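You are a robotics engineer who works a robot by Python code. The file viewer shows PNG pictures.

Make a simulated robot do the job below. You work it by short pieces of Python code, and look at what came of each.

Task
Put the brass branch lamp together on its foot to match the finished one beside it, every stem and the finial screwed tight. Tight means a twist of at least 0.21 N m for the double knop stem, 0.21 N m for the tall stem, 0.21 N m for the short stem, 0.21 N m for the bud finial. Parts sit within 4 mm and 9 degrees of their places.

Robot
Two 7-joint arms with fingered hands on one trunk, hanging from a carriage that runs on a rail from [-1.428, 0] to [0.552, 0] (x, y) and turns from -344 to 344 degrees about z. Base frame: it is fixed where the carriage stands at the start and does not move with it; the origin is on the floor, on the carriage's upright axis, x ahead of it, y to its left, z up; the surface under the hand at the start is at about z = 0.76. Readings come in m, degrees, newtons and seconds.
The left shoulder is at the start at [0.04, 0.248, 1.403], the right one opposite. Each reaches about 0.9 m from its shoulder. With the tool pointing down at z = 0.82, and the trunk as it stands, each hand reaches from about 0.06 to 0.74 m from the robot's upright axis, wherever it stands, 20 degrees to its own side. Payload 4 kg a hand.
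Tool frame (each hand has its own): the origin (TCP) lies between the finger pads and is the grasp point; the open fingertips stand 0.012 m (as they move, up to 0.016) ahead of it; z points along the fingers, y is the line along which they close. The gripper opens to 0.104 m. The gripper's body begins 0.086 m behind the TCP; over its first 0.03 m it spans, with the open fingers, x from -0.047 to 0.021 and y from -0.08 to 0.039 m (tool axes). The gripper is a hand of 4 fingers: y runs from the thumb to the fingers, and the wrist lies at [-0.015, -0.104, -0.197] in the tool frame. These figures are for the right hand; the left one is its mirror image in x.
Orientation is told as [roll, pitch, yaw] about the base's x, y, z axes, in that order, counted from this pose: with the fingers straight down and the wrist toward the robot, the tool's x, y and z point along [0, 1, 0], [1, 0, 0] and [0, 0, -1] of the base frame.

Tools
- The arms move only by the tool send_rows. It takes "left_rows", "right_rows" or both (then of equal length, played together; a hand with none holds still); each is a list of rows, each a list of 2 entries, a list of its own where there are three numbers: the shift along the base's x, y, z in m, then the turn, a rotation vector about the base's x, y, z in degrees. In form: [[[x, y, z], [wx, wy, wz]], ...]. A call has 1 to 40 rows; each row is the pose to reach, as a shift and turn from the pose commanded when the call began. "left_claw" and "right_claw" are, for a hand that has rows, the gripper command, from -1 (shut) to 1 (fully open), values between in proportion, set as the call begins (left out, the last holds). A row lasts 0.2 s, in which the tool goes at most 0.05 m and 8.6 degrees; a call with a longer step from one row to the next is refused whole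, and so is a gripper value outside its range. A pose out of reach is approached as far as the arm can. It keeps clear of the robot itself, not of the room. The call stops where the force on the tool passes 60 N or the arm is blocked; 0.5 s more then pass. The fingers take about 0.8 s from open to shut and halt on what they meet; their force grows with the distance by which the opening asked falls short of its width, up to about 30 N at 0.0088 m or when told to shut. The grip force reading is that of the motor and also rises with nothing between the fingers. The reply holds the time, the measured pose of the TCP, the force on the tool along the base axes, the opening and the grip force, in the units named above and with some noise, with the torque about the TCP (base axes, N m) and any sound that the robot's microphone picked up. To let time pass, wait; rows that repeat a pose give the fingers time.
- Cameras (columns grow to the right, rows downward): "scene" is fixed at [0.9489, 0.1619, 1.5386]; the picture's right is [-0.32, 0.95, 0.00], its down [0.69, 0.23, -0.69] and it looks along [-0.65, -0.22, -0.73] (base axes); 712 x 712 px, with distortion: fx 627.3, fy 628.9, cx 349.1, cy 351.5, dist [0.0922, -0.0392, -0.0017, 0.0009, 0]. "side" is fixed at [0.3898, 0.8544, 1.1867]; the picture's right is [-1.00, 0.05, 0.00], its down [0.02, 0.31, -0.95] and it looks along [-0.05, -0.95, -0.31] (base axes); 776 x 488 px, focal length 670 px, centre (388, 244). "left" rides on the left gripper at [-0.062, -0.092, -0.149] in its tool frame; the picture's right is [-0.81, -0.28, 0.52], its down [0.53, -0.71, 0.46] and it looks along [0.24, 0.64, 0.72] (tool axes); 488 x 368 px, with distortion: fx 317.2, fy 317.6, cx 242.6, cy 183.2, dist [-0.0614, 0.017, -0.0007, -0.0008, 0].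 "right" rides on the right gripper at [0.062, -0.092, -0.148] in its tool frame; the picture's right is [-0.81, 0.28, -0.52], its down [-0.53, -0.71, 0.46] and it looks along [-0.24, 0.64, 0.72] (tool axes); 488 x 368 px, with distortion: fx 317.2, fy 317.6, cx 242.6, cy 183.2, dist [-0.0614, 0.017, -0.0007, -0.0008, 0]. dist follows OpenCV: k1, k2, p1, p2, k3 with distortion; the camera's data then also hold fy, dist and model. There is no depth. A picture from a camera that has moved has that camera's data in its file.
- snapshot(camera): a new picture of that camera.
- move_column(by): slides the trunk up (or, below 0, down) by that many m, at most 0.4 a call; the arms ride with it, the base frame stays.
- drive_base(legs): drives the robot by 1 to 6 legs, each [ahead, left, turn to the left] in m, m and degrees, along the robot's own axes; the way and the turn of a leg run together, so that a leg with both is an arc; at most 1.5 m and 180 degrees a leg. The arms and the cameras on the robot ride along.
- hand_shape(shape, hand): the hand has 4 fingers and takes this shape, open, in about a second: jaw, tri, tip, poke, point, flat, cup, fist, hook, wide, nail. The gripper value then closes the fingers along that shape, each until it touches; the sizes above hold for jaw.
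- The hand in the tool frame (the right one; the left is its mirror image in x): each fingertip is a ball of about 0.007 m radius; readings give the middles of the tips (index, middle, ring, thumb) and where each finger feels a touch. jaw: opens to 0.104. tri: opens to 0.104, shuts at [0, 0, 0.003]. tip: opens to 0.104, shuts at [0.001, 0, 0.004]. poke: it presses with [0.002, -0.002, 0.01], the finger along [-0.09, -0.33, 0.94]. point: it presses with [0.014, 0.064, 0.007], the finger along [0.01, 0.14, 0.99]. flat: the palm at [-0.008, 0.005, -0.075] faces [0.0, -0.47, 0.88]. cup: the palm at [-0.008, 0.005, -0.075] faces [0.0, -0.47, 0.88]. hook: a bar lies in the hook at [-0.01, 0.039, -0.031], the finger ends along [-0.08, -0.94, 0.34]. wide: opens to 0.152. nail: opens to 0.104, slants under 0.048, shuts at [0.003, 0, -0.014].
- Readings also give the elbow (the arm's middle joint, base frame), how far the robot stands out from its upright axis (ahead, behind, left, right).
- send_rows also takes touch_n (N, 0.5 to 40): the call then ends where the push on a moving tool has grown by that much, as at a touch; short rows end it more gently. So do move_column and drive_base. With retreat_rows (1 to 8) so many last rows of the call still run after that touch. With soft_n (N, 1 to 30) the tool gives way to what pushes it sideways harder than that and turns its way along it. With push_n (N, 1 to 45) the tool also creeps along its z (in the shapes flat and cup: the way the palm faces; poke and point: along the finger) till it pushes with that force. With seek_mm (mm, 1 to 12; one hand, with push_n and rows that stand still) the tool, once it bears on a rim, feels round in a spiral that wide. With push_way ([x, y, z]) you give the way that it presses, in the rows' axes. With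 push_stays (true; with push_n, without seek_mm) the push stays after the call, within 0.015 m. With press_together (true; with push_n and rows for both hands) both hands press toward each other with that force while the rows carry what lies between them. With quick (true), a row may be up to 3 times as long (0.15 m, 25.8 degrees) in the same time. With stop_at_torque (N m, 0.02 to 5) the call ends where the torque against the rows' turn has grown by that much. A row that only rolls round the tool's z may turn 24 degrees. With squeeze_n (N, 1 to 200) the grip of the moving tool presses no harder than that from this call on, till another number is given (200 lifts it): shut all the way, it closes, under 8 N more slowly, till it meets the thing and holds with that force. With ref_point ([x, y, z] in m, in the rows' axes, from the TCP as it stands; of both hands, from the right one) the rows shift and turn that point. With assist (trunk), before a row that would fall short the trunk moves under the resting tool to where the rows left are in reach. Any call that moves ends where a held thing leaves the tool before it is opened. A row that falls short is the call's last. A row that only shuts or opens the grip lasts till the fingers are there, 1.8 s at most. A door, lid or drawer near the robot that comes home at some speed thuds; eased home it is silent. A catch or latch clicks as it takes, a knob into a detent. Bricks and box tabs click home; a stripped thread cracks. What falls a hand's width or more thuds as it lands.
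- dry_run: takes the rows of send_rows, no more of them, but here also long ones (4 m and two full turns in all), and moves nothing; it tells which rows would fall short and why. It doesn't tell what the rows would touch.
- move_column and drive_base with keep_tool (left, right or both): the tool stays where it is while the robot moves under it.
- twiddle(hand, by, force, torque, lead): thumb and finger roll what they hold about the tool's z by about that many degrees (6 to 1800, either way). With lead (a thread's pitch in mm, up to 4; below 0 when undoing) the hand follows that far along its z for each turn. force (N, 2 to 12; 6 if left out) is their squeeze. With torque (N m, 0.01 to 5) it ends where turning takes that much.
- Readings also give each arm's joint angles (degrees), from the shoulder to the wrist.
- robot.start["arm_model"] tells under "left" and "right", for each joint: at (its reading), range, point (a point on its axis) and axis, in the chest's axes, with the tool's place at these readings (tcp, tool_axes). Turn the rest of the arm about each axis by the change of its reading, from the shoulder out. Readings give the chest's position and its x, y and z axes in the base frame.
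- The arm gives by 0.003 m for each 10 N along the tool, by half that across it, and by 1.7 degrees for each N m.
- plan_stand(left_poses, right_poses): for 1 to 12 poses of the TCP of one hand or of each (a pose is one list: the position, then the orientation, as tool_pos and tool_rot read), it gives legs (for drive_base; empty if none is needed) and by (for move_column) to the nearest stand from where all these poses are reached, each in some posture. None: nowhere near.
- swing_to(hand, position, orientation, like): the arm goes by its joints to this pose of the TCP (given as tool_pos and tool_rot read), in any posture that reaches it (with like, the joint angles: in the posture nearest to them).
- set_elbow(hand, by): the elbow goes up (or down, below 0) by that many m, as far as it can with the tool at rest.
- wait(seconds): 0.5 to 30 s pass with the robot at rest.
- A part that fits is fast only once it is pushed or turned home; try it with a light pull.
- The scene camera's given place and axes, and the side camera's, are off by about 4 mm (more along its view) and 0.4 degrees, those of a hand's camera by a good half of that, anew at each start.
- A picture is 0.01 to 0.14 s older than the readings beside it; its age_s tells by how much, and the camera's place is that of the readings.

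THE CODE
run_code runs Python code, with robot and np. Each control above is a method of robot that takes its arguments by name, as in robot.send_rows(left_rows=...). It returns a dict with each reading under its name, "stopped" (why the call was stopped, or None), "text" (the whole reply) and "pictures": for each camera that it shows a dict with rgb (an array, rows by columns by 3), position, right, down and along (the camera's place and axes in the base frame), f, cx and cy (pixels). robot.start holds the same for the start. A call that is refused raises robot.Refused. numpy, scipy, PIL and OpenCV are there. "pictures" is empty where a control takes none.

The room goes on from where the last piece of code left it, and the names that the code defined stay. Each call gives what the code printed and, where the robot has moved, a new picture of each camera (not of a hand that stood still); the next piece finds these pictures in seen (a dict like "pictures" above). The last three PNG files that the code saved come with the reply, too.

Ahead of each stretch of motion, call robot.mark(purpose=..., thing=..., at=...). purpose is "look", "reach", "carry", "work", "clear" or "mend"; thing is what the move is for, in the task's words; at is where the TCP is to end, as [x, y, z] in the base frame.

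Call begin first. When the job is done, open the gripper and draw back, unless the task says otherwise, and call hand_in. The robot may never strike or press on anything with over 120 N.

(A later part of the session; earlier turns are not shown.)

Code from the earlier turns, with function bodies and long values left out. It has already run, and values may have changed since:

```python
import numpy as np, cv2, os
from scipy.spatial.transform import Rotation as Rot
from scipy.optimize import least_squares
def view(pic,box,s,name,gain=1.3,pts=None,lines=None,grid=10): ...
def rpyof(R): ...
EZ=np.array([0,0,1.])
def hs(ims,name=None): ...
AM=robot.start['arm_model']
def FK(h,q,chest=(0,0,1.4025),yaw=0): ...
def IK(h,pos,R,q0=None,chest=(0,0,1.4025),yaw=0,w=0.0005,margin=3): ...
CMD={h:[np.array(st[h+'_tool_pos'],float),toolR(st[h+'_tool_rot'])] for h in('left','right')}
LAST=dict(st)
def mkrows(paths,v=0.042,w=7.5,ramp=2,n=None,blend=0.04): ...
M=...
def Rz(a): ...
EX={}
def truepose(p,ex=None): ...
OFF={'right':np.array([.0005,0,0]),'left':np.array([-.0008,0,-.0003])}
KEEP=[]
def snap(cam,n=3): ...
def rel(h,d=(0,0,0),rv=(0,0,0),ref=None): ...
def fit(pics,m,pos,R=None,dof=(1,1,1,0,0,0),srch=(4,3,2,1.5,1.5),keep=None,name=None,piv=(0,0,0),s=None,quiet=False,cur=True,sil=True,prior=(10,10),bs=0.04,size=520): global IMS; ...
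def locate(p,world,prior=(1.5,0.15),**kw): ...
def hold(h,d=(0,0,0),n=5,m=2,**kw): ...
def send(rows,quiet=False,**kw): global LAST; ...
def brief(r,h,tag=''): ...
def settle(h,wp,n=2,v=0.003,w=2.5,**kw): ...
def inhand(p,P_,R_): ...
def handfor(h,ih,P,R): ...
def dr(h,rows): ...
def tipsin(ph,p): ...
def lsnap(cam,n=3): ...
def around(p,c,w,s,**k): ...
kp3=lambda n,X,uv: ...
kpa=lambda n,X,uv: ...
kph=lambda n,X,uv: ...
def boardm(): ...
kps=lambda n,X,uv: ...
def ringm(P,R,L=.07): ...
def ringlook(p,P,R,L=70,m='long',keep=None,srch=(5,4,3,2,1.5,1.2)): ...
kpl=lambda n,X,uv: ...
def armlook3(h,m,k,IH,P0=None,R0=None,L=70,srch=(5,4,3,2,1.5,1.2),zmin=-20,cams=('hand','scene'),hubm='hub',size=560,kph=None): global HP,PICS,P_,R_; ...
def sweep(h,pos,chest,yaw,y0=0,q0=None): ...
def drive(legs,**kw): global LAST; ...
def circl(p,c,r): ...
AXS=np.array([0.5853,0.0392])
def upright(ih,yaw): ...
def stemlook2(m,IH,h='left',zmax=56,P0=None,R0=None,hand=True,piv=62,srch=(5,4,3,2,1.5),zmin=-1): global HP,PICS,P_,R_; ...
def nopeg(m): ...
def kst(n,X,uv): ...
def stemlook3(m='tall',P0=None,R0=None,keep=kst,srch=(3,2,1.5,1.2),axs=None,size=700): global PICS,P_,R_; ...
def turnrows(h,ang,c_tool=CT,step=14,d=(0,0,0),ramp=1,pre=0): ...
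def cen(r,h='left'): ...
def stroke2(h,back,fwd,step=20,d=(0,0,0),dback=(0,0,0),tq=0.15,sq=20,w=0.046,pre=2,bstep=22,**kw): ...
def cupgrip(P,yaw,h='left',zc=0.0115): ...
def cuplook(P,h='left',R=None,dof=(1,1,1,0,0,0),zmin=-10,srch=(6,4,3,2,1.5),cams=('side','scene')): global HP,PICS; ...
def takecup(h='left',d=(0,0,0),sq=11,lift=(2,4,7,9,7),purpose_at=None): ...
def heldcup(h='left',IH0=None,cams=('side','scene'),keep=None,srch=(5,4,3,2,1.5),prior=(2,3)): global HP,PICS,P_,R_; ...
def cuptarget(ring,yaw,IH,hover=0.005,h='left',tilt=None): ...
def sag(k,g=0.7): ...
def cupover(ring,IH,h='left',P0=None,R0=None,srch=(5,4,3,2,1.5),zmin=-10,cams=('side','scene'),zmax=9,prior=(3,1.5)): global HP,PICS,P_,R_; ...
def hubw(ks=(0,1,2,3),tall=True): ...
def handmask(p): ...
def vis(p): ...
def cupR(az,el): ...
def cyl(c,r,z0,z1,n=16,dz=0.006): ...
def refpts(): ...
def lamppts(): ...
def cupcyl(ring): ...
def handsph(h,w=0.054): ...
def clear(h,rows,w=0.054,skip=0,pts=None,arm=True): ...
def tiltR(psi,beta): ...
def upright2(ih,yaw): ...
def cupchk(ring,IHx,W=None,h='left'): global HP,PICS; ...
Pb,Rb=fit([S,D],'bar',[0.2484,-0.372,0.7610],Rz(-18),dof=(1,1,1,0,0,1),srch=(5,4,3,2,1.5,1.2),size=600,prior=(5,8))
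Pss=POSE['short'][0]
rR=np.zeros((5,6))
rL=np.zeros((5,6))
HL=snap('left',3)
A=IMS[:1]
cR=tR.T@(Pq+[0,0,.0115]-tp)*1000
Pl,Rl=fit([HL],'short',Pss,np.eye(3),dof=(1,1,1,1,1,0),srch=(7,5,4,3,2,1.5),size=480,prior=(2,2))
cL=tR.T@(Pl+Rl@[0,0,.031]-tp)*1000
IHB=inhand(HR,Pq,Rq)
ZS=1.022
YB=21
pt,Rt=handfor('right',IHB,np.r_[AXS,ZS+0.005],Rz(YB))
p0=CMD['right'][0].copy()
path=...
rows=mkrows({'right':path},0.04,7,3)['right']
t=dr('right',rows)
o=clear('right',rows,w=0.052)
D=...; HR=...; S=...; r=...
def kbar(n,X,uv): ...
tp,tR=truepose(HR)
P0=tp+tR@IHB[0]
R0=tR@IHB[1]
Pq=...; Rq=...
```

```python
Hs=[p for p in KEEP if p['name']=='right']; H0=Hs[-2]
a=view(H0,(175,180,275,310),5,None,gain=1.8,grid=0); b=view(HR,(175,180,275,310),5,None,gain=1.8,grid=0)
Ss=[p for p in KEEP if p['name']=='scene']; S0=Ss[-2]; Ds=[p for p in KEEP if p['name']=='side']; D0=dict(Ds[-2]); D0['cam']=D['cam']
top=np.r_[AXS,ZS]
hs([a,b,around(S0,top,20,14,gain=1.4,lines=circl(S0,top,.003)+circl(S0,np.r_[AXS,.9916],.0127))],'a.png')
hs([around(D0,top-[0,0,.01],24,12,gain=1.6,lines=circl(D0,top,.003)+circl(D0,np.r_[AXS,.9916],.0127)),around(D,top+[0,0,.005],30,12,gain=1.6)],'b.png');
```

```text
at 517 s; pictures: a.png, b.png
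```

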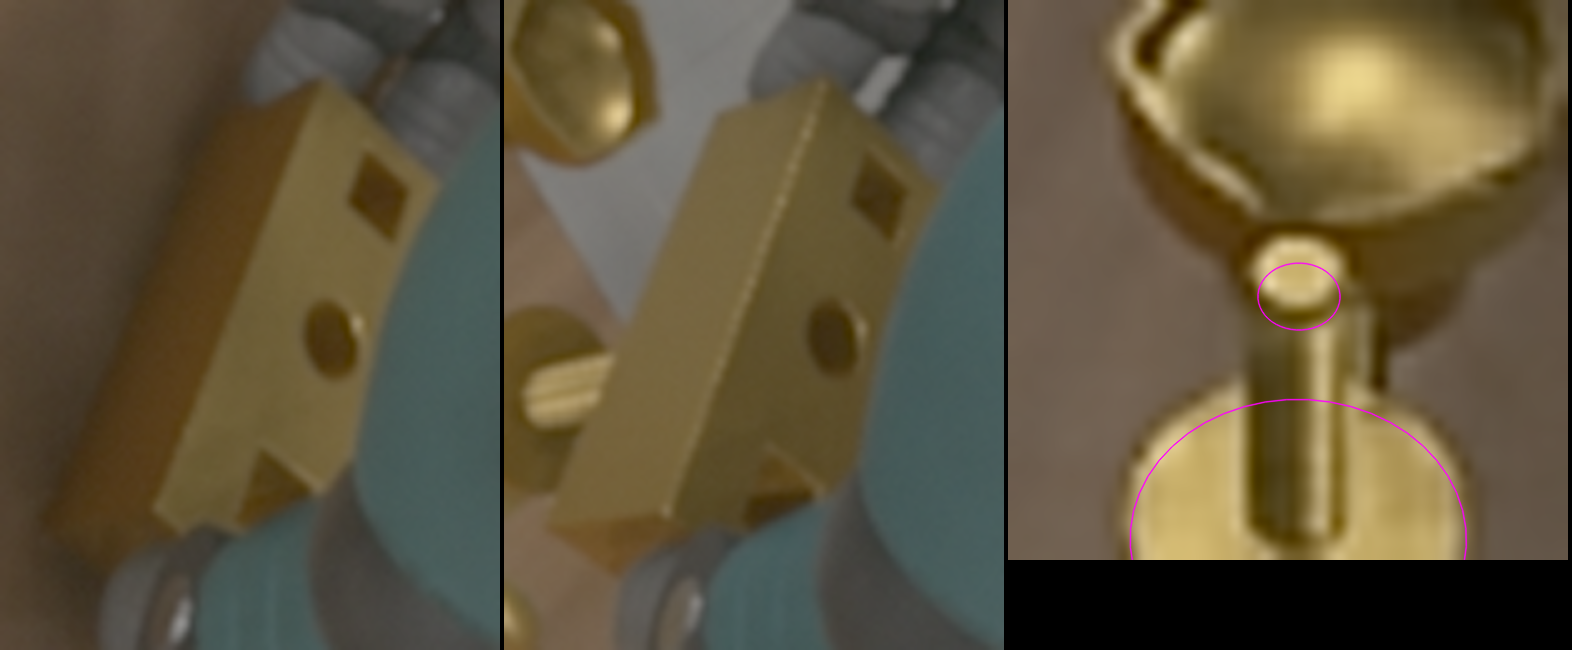

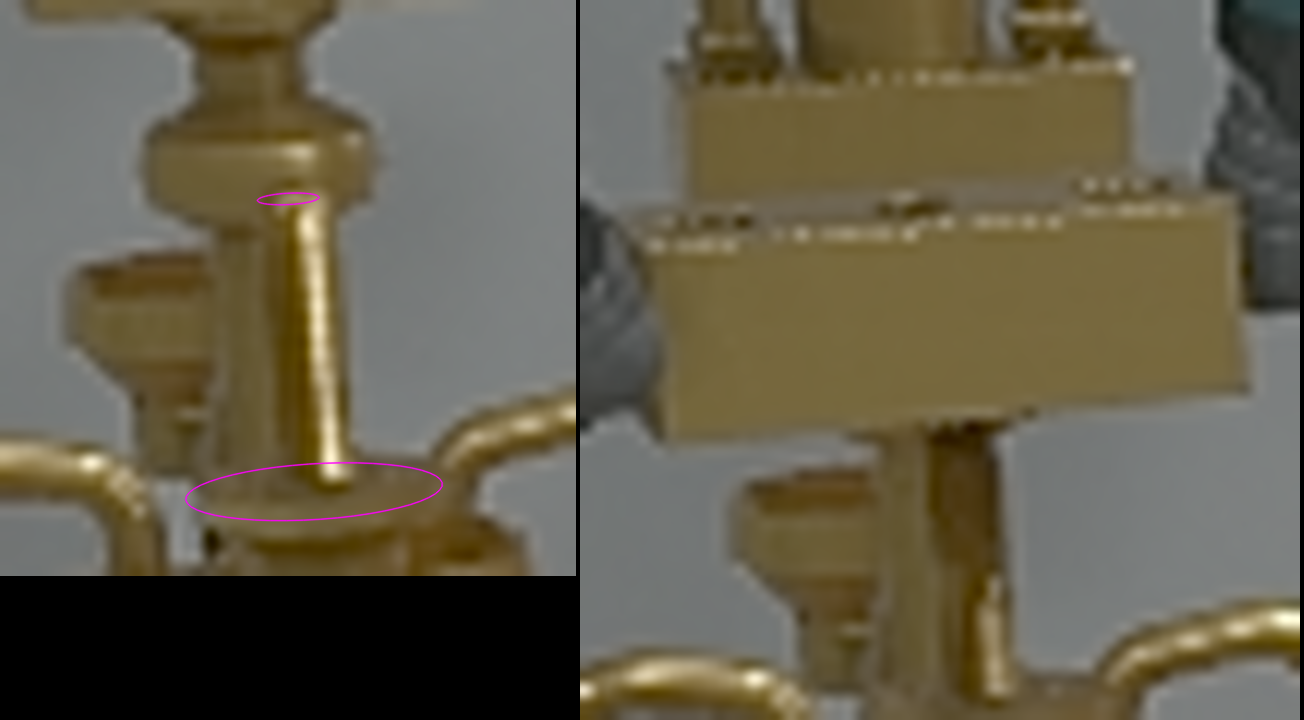

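```python
Pq,Rq=fit([D,HR],'bar',Pq,Rq,dof=(1,1,1,1,1,1),piv=(0,0,9),srch=(3,2,1.5,1.2),size=500,prior=(3,2),keep=kbar)
IHB=inhand(HR,Pq,Rq)
AX2=np.array([0.5845,0.0392])
piv=Pq-(truepose(HR)[0]-CMD['right'][0])
zc=Rq[:,2]; a=np.cross(zc,EZ)*0.95
wp=rel('right',(-2.1,0.8,1.0),np.degrees(a)+[0,0,-1.0],ref=piv); print(np.degrees(a),(wp[0]-CMD['right'][0])*1000)
r=settle('right',wp,n=1,quiet=True); brief(r,'right')
def barlook():
    global HR,D,S,Pq,Rq
    ex=EX.get(id(HR),np.zeros(6)).copy(); HR=snap('right',3); EX[id(HR)]=ex; D=lsnap('side',6); S=snap('scene',4)
    locate(HR,hubw(),prior=(2,0.3),srch=(6,4,3,2,1.5),size=400,keep=vis(HR))
    tp,tR=truepose(HR); P0=tp+tR@IHB[0]; R0=tR@IHB[1]; print('by IH',((P0-np.r_[AXS,ZS])*1000).round(1))
    Pq,Rq=fit([D,HR],'bar',P0,R0,dof=(1,1,1,1,1,1),piv=(0,0,9),srch=(4,3,2,1.5,1.2),size=450,prior=(2,1.5),keep=kbar)
    print('   bottom - stud top',((Pq-np.r_[AX2,ZS])*1000).round(2))
    top=np.r_[AXS,ZS]; hs([IMS[1],around(D,top+[0,0,.005],28,10,gain=1.6),around(S,top+[0,0,.018],22,12,gain=1.4,lines=circl(S,top+[0,0,.018],.004)+circl(S,Pq+Rq@[0,0,.018],.002))],'a.png')
barlook()
```

```text
fit pos [0.5867 0.0391 1.0227] rpy [ 5.7  0.2 22.7] n [173, 207] bias [0.08 0.08] med 0.16 sd [0.11 0.1  0.08 0.27 0.21 0.23]
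[-4.8826 -2.2377  0.    ] [-2.6464  2.0136  0.9522]
 t 522.2 pos [0.5852, 0.0403, 1.0409] yaw 21.2 F [0.0, -0.5, -2.3] T [0.02, 0.01, 0.01] w 0.0496 ff 17.0  []
hand true-cmd mm [-1.6 -2.2 -3.4] true-read [ 0.6 -0.7 -2.1] rot [0.02 0.44 0.12]
by IH [-1.5 -1.4  2.1]
fit pos [0.5829 0.0381 1.0241] rpy [ 0.7 -0.  20.1] n [149, 221] bias [0.24 0.23] med 0.2 sd [0.12 0.1  0.09 0.28 0.21 0.23]
   bottom - stud top [-1.58 -1.11  2.12]
at 522 s; pictures: scene, right, side, a.png
```

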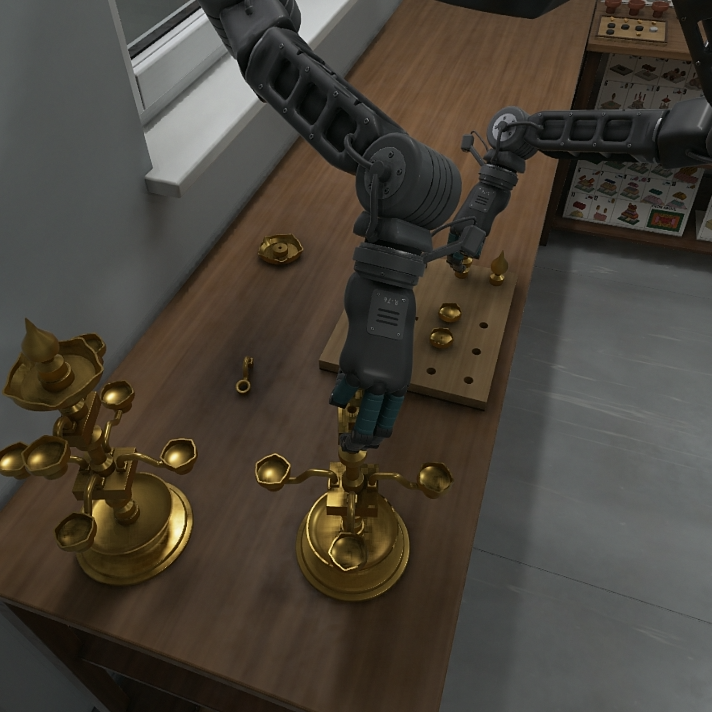

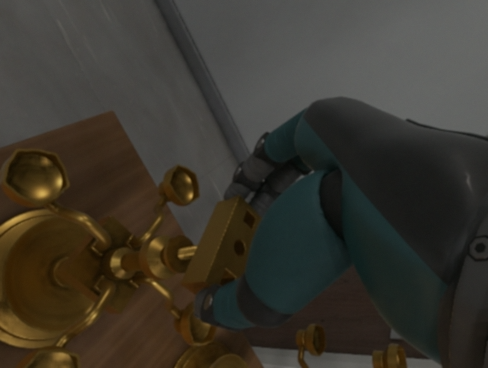

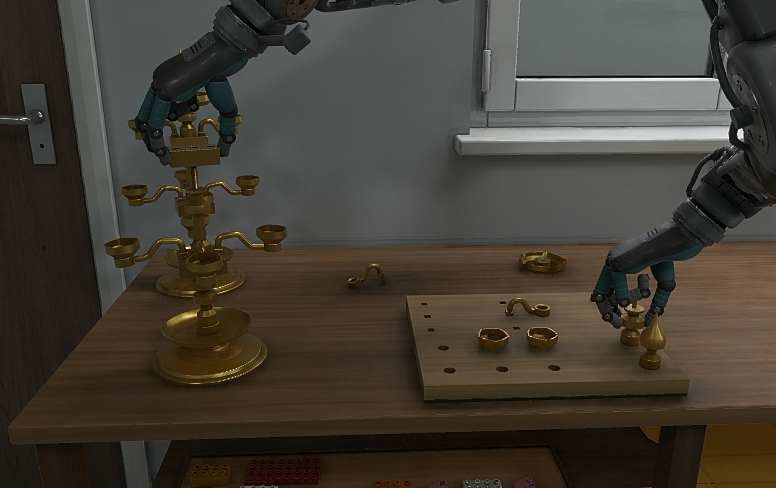

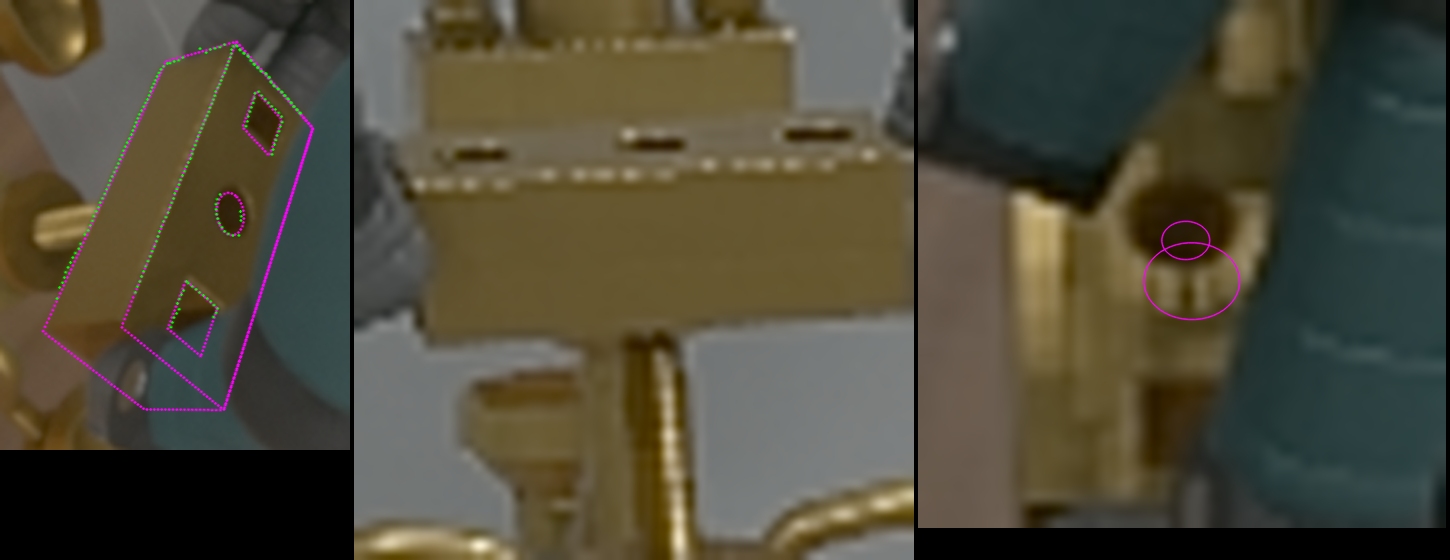

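```python
r=hold('right',(1.2,1.1,-0.8),n=1,m=2,quiet=True); brief(r,'right'); barlook()
```

```text
t 523.0 pos [0.5863, 0.0399, 1.0409] yaw 21.2 F [0.4, -0.4, -1.3] T [0.0, 0.0, 0.01] w 0.0492 ff 16.9  ['right hand out of reach, approached as far as the arm can: row 3 (row 3: joint 2 at its end (1 is at the shoulder); short by 0.003 m and 0.0 degrees)']
hand true-cmd mm [-1.5 -4.5 -3.9] true-read [ 0.9 -1.5 -3.4] rot [0.18 0.54 0.18]
by IH [-0.2 -2.6  0.9]
fit pos [0.5838 0.0372 1.0235] rpy [ 1.8  0.7 21.4] n [166, 219] bias [0.27 0.23] med 0.18 sd [0.11 0.1  0.09 0.29 0.2  0.23]
   bottom - stud top [-0.68 -1.96  1.46]
at 524 s; pictures: scene, side, a.png
```

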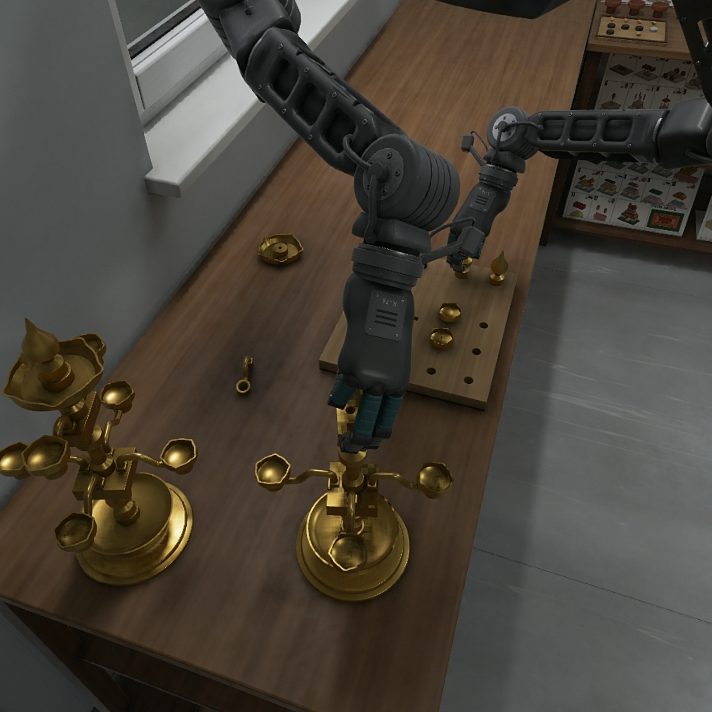

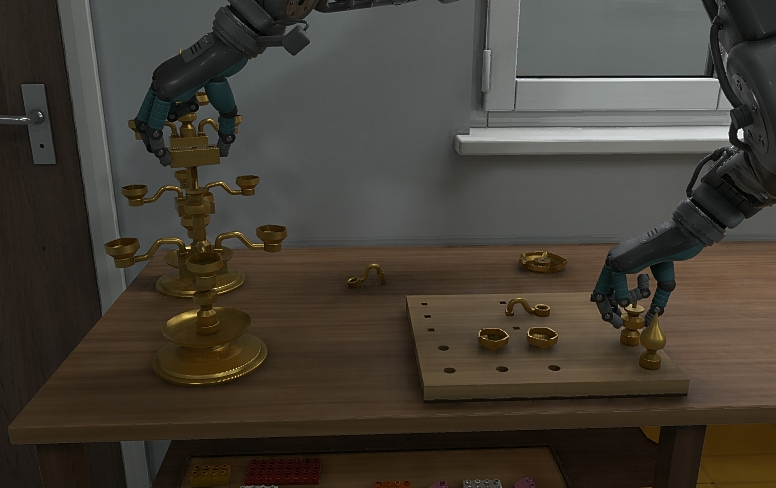

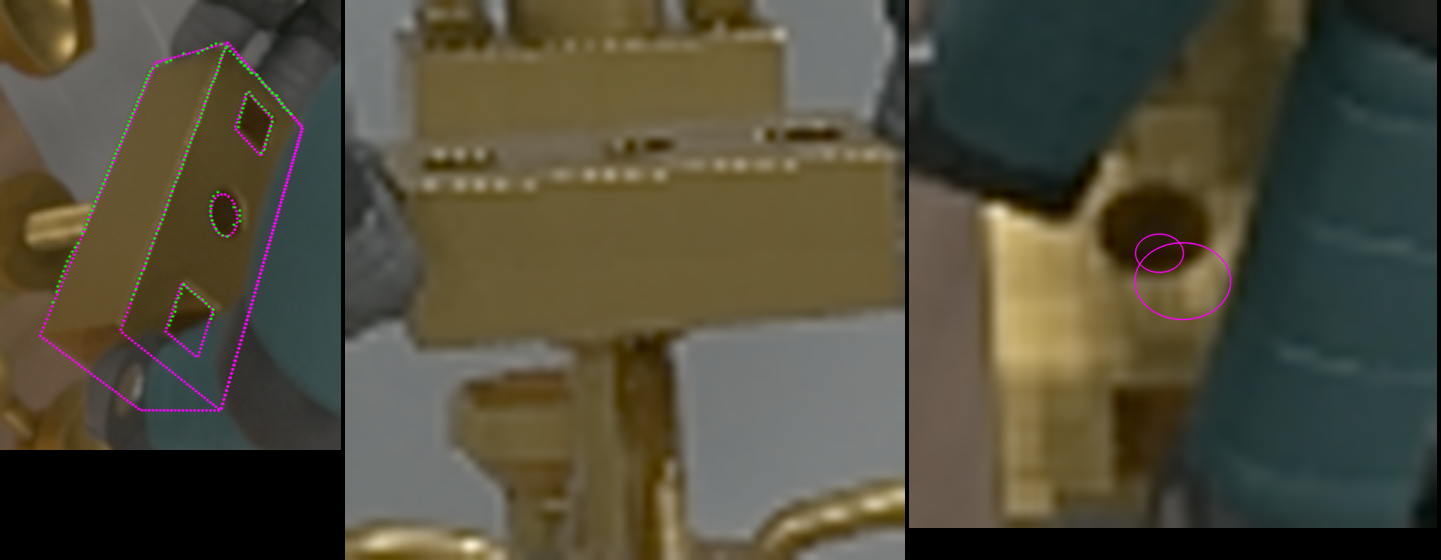

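```python
q0=np.array(LAST['right_joint angles']); ch=LAST['chest position']; print(q0,LAST['right_elbow'],ch,AM['right']['range'])
for dz in(0,-0.035):
    p,R,J=FK('right',q0,ch,-24.2); p=p+[0.001,0.002,dz]
    for q3 in(-120,-110,-100,-90,-80,-70,-60,-50,-40):
        def f(q):
            a,b,_=FK('right',q,ch,-24.2); return np.r_[(a-p)*10,Rot.from_matrix(b@R.T).as_rotvec()*2,(q[2]-q3)*0.01]
        s=least_squares(f,q0); print(dz,s.x.round(1),FK('right',s.x,ch,-24.2)[2][3].round(3))
```

```text
[ 64.  -23.5 -88.2  52.   26.8 -63.8  34.5] [0.2333, -0.2063, 1.2794] [-0.0006, 0.0, 1.4014] [[-66.0, 170.0], [-23.0, 147.0], [-147.0, 147.0], [2.0, 144.0], [-164.0, 164.0], [-115.0, 115.0], [-172.0, 172.0]]
0 [  86.   -29.1 -120.    51.1   60.4  -50.5   50.5] [ 0.254 -0.188  1.367]
0 [  79.3  -26.3 -110.    51.1   49.7  -55.5   46.1] [ 0.251 -0.199  1.339]
0 [  72.3  -24.6 -100.    51.1   39.2  -59.7   41.1] [ 0.245 -0.204  1.311]
0 [ 65.3 -24.1 -90.   51.1  28.7 -63.   35.4] [ 0.235 -0.202  1.283]
0 [ 58.2 -24.6 -80.   51.1  18.3 -65.4  29.3] [ 0.222 -0.194  1.257]
0 [ 51.3 -26.3 -70.   51.2   7.6 -66.8  22.9] [ 0.208 -0.18   1.236]
0 [ 44.6 -29.1 -60.   51.2  -3.1 -67.   16.3] [ 0.192 -0.16   1.219]
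0 [ 38.3 -32.9 -50.   51.2 -14.  -66.1   9.7] [ 0.175 -0.137  1.21 ]
0 [ 32.5 -37.6 -40.   51.2 -24.8 -64.1   3.3] [ 0.16  -0.11   1.207]
-0.035 [  79.1  -30.1 -120.    45.9   55.4  -49.3   49.3] [ 0.247 -0.18   1.336]
-0.035 [  73.3  -27.7 -110.    45.9   45.1  -53.3   45. ] [ 0.243 -0.188  1.312]
-0.035 [  67.2  -26.2 -100.    45.9   34.9  -56.7   40.2] [ 0.236 -0.192  1.289]
-0.035 [ 60.9 -25.7 -90.   45.9  24.9 -59.3  34.8] [ 0.226 -0.189  1.266]
-0.035 [ 54.7 -26.2 -80.   45.9  14.8 -61.   29.2] [ 0.214 -0.182  1.245]
-0.035 [ 48.6 -27.7 -70.   45.9   4.6 -61.9  23.3] [ 0.2   -0.169  1.228]
-0.035 [ 42.8 -30.1 -60.   45.9  -5.6 -61.9  17.4] [ 0.186 -0.153  1.215]
-0.035 [ 37.3 -33.3 -50.   45.9 -15.8 -60.9  11.5] [ 0.172 -0.133  1.208]
-0.035 [ 32.4 -37.3 -40.   45.9 -26.  -59.    5.8] [ 0.159 -0.111  1.206]
at 524 s; pictures: none, as the robot has not moved
```

```python
for yaw in(-24.2,-19,-17,-15):
    p,R,J=FK('right',q0,ch,-24.2); q,e,er,J=IK('right',p+[0.001,0.002,-0.035],R,q0=q0,chest=ch,yaw=yaw,margin=0); print(yaw,q.round(1),round(e,4))
robot.mark(purpose='carry',thing='short stem, off its peg toward the lamp',at=[0.30,0.10,0.93])
r=send({'left':np.c_[np.zeros((5,2)),np.cumsum([2,3,4,6,6])/1000,np.zeros((5,3))]},squeeze_n=17,left_claw=-1)
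print(cen(r))
HL=snap('left',3); D=snap('side',4); S=snap('scene',4); tp,tR=truepose(HL)
Pl,Rl=fit([HL,D],'short',Pss+[0,0,.021],np.eye(3),dof=(1,1,1,1,1,0),piv=(0,0,31),srch=(5,4,3,2,1.5),size=480,prior=(2,2),name='a.png')
IHS=inhand(HL,Pl,Rl); print('knop in tool',((IHS[0]+IHS[1]@[0,0,.031])*1000).round(1),IHS[1][:,2].round(3))
```

```text
-24.2 [ 60.7 -23.  -90.   50.2  24.  -59.4  36. ] 0.0048
-19 [ 61.8 -18.1 -89.4  53.9  24.1 -63.1  38.8] 0.0
-17 [ 62.  -15.2 -89.   56.7  23.8 -64.5  40.2] 0.0
-15 [ 62.  -12.4 -88.6  59.4  23.4 -65.8  41.4] 0.0
t 526.2 stopped: None
  left pos [0.0297, 0.0631, 0.8391] rot [0.3, -0.4, -15.0] d(mm) [-6.7  2.  -3.9] F [-0.7, -0.6, -1.3] T [-0.02, -0.02, -0.01] w 0.0195 ff 17.0
    q [-31.6, 33.0, -79.6, 111.3, -63.8, -82.7, 104.2] elbow [0.0676, 0.4073, 1.1518] tips [[-0.009, 0.0133, 0.0034], [0.0092, 0.0144, 0.0039], [0.0255, -0.0044, -0.0653], [0.0, -0.0229, 0.0026]]
  | left_touch: [[-0.0074, 0.0098, 0.0045], [0.0077, 0.0112, 0.0042], -, [0.0001, -0.0182, 0.0028]]
  | right_touch: [[0.009, 0.0276, 0.0044], [-0.0077, 0.0268, 0.0041], -, [0.0, -0.0301, 0.0023]]
[[ 1.4 -2.9 15.4]
 [ 1.1 -3.4 19.5]]
fit pos [0.029  0.0653 0.805 ] rpy [-1.9  0.7 -0. ] n [138, 109] bias [-0.09  0.  ] med 0.25 sd [0.13 0.1  0.15 0.24 0.37]
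knop in tool [ 1.7 -2.   4. ] [ 0.04   0.01  -0.999]
at 527 s; pictures: scene, left, side, a.png
```

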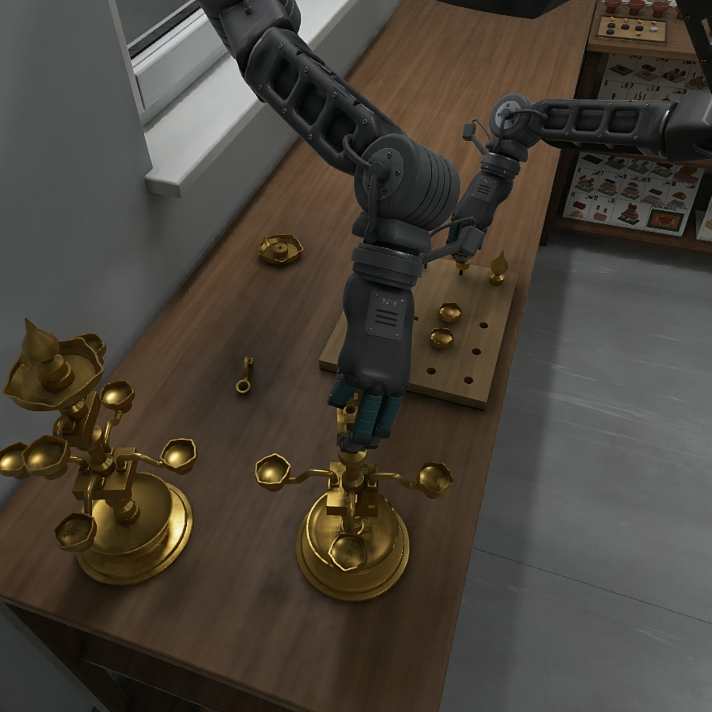

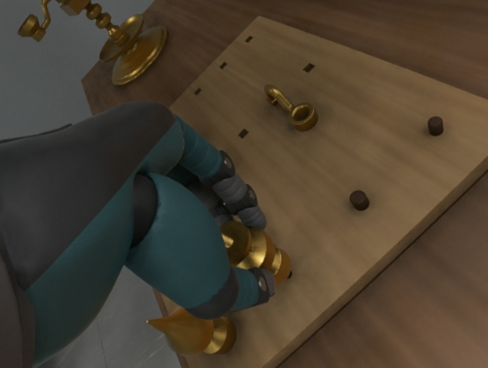

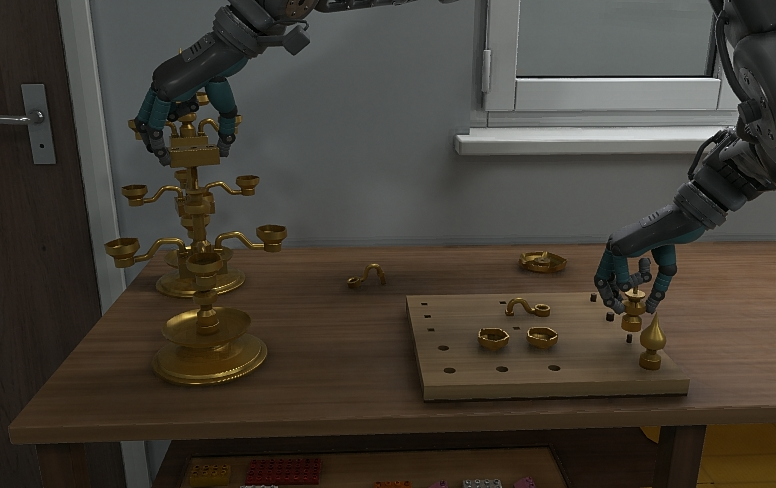

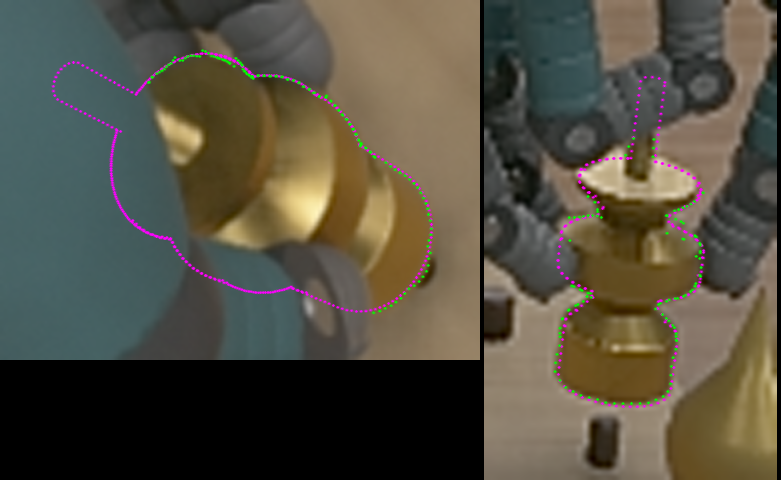

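```python
robot.mark(purpose='carry',thing='bar hub onto the stud of the tall stem',at=[0.587,0.042,1.008])
r=hold('right',(0,-1.5,3.5),n=0,m=1,quiet=True); brief(r,'right')
r=drive([[0,0,7]],keep_tool='right')
barlook()
```

```text
t 527.7 pos [0.5865, 0.0388, 1.0441] yaw 21.2 F [-0.5, -0.5, -2.5] T [0.02, -0.02, 0.01] w 0.0493 ff 17.0  []
[  0.0007  -0.0005 -24.2   ] -> [ -0.0015   0.0027 -17.7   ]
t 529.2 stopped: None
  left pos [0.0216, 0.0666, 0.8403] rot [0.3, -0.4, -8.3] d(mm) [-5.5  1.8 -2.7] F [-0.5, -0.3, -1.7] T [-0.03, 0.01, 0.01] w 0.0195 ff 16.6
    q [-31.6, 33.1, -79.6, 111.3, -63.8, -82.7, 104.2] elbow [0.0175, 0.4118, 1.1516] tips [[-0.009, 0.0133, 0.0034], [0.0091, 0.016, 0.0047], [0.0255, -0.0044, -0.0653], [0.0, -0.0229, 0.0026]]
  right pos [0.5862, 0.0378, 1.0446] rot [-19.7, 0.0, 21.1] d(mm) [-2.5 -3.6 -0.3] F [0.9, -0.8, -1.3] T [0.01, 0.01, 0.0] w 0.0493 ff 17.0
    q [64.1, -13.4, -85.9, 62.1, 25.0, -68.9, 38.3] elbow [0.2598, -0.2305, 1.2707] tips [[0.0102, 0.0319, 0.0036], [-0.0087, 0.0318, 0.0035], [-0.0245, -0.0032, -0.0654], [0.0001, -0.0347, 0.003]]
  | left_touch: [[-0.0068, 0.0095, 0.0044], [0.0071, 0.0112, 0.0044], -, [0.0004, -0.0181, 0.003]]
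  | right_touch: [[0.0099, 0.0269, 0.004], [-0.0091, 0.0271, 0.0039], -, [-0.0004, -0.0313, 0.0029]]
hand true-cmd mm [-0.6 -6.1 -4.9] true-read [ 1.9 -2.5 -4.6] rot [0.06 0.64 0.08]
by IH [ 0.7 -5.7  3.3]
fit pos [0.5843 0.0341 1.0265] rpy [ 1.1  1.  21. ] n [151, 218] bias [0.04 0.06] med 0.2 sd [0.12 0.11 0.1  0.3  0.21 0.24]
   bottom - stud top [-0.21 -5.14  4.51]
at 529 s; pictures: scene, right, left, side, a.png
```

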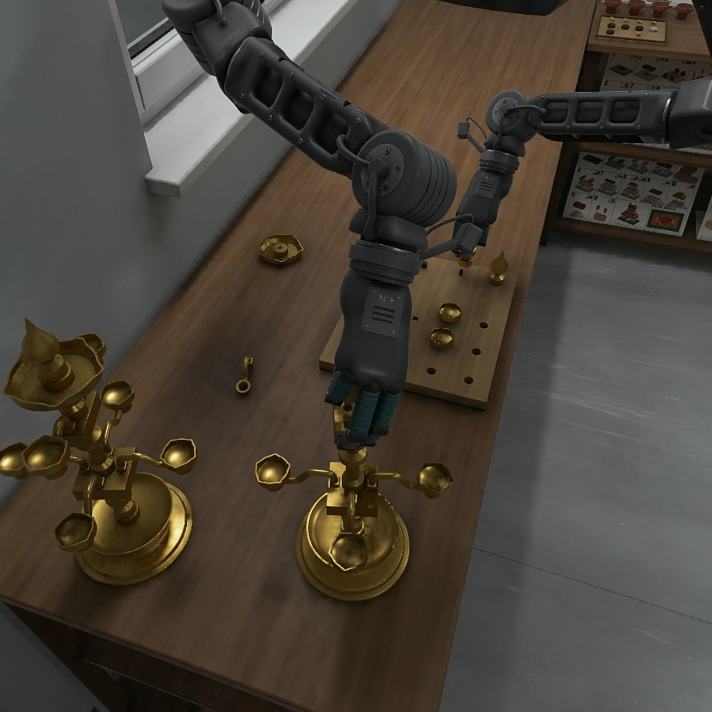

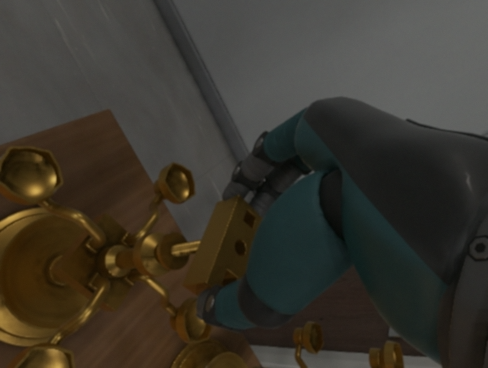

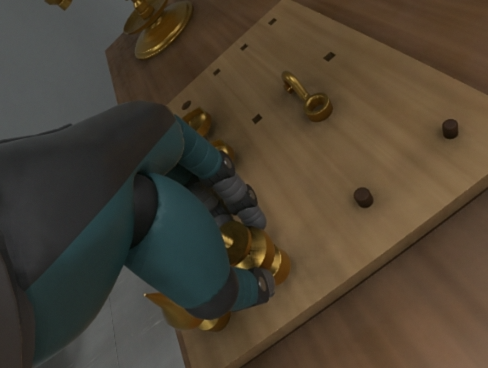

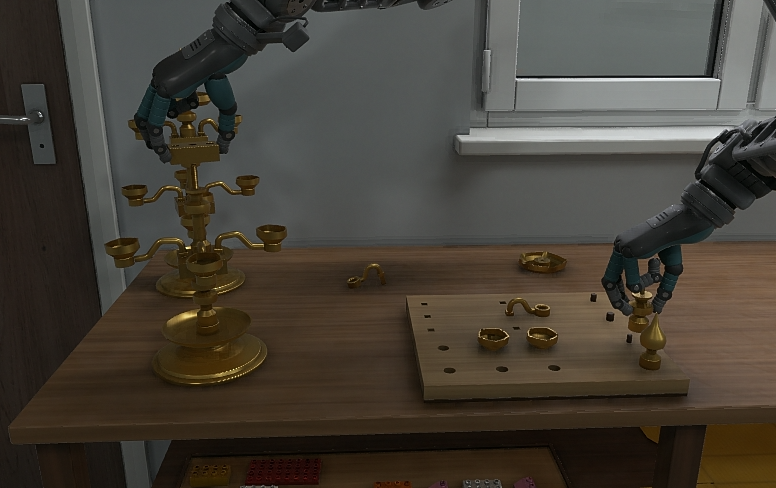

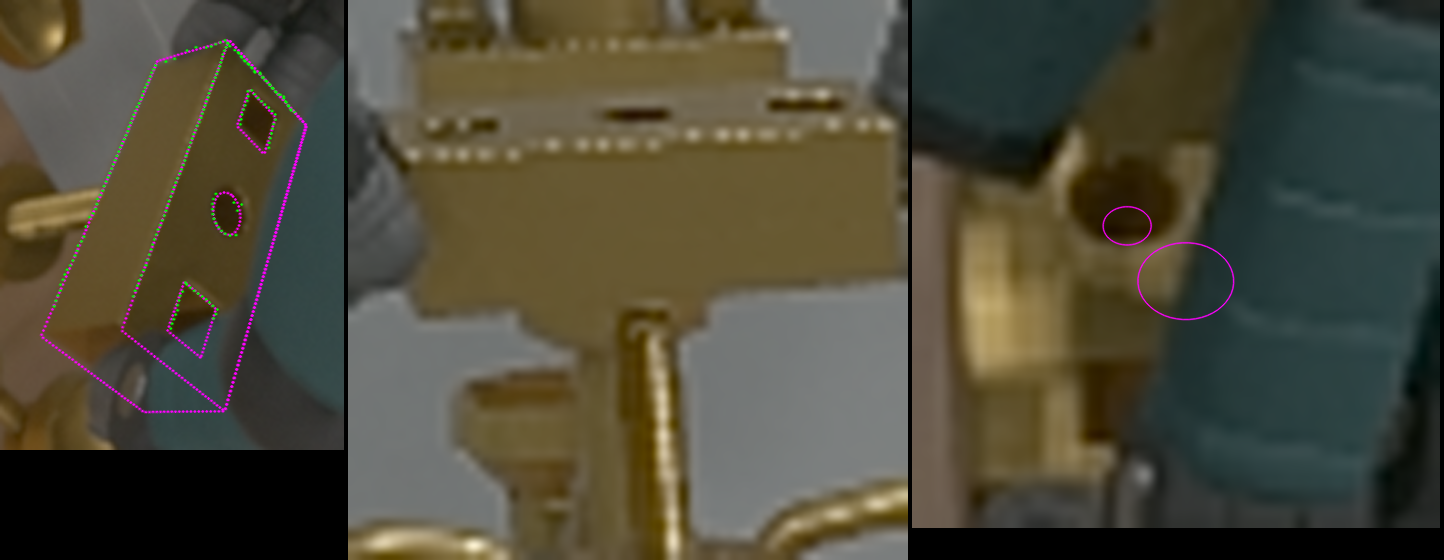

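```python
wp=rel('right',(0.0,4.4,-2.8),(-0.4,-0.8,0),ref=CMD['right'][0]-[0,0,.016])
r=settle('right',wp,n=1,quiet=True); brief(r,'right'); barlook()
```

```text
t 530.2 pos [0.5852, 0.042, 1.0404] yaw 21.0 F [0.2, 0.5, -2.2] T [-0.01, 0.02, 0.0] w 0.049 ff 17.3  []
hand true-cmd mm [-1.1 -6.6 -4.4] true-read [ 2.2 -2.7 -2.7] rot [0.16 0.71 0.27]
by IH [ 0.1 -1.8  1. ]
fit pos [0.5841 0.0377 1.024 ] rpy [-0.4  0.2 20.2] n [153, 221] bias [0.19 0.06] med 0.19 sd [0.12 0.1  0.09 0.28 0.23 0.24]
   bottom - stud top [-0.39 -1.48  2.03]
at 530 s; pictures: scene, right, side, a.png
```

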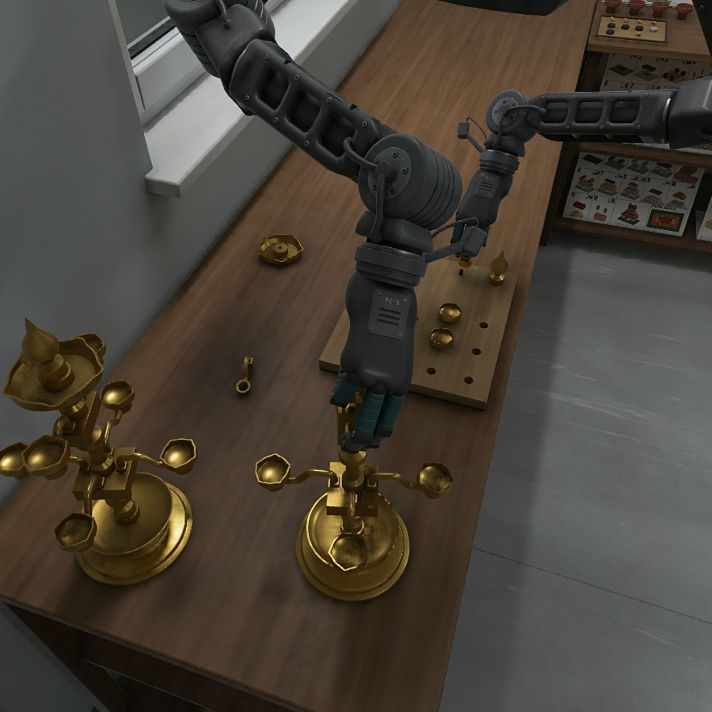

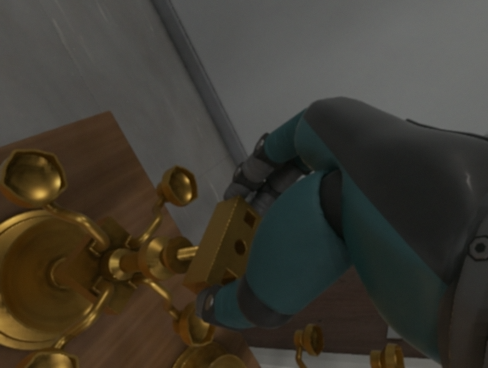

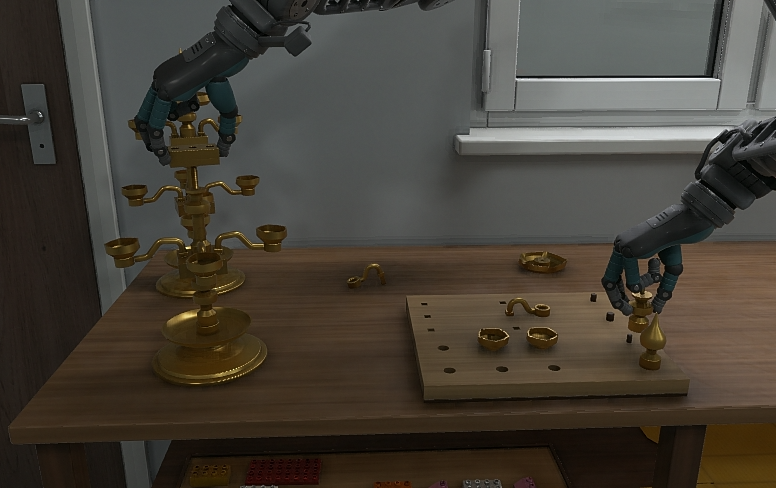

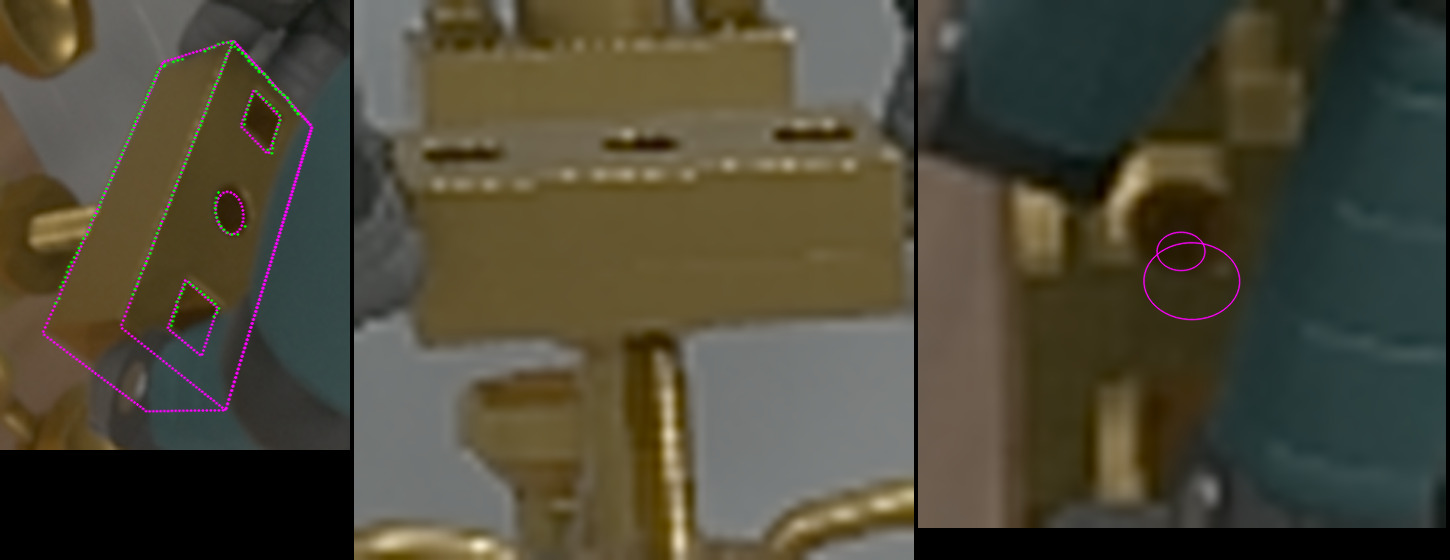

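```python
def slide(h,dxy,steps,m=2,**kw):
    rows=np.zeros((m+len(steps),6)); rows[:m,:2]=np.outer(np.arange(1,m+1)/m,dxy)/1000; rows[m:,:2]=np.array(dxy)/1000; rows[m:,2]=-np.cumsum(steps)/1000
    z0=CMD[h][0][2]; r=send({h:rows},**kw); print('went down',round((z0-CMD[h][0][2])*1000,1)); return r
r=slide('right',(0,1.0),[1.2,1.2,1.2,1.5,2,3,3.5,3.5,3.5,3.5,3,2.5,1.8,1.2,1.0],touch_n=4)
barlook()
```

```text
t 534.5 stopped: stopped in row 17 (right hand): the force on the tool changed by as much as was asked; the commanded pose now lies on the row's line, as far along as the tool got
  right pos [0.5854, 0.0422, 1.0105] rot [-20.2, -0.4, 21.0] d(mm) [-3.1 -4.7 -1.4] F [0.8, -1.1, 0.4] T [0.02, 0.02, -0.01] w 0.0485 ff 17.6
    q [61.2, -15.4, -87.8, 57.6, 21.9, -65.3, 39.7] elbow [0.2517, -0.2195, 1.2545] tips [[0.0092, 0.0311, 0.0037], [-0.0087, 0.0318, 0.0035], [-0.0245, -0.0032, -0.0654], [-0.0011, -0.0343, 0.0033]]
  | left_touch: [[-0.0059, 0.0087, 0.0043], [0.0059, 0.0121, 0.0043], -, [-0.0005, -0.0185, 0.0038]]
  | right_touch: [[0.0087, 0.0287, 0.0037], [-0.0092, 0.0276, 0.0046], -, [-0.0011, -0.0301, 0.0033]]
went down 30.2
hand true-cmd mm [-2.1 -5.1 -2.8] true-read [ 1.  -0.4 -1.4] rot [-0.24  1.11  0.42]
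by IH [ -1.    0.7 -27.6]
fit pos [0.5857 0.0394 0.993 ] rpy [ 2.1  0.3 22.2] n [149, 202] bias [0.17 0.16] med 0.19 sd [0.13 0.12 0.1  0.3  0.22 0.26]
   bottom - stud top [  1.17   0.24 -28.99]
at 536 s; pictures: scene, right, side, a.png
```

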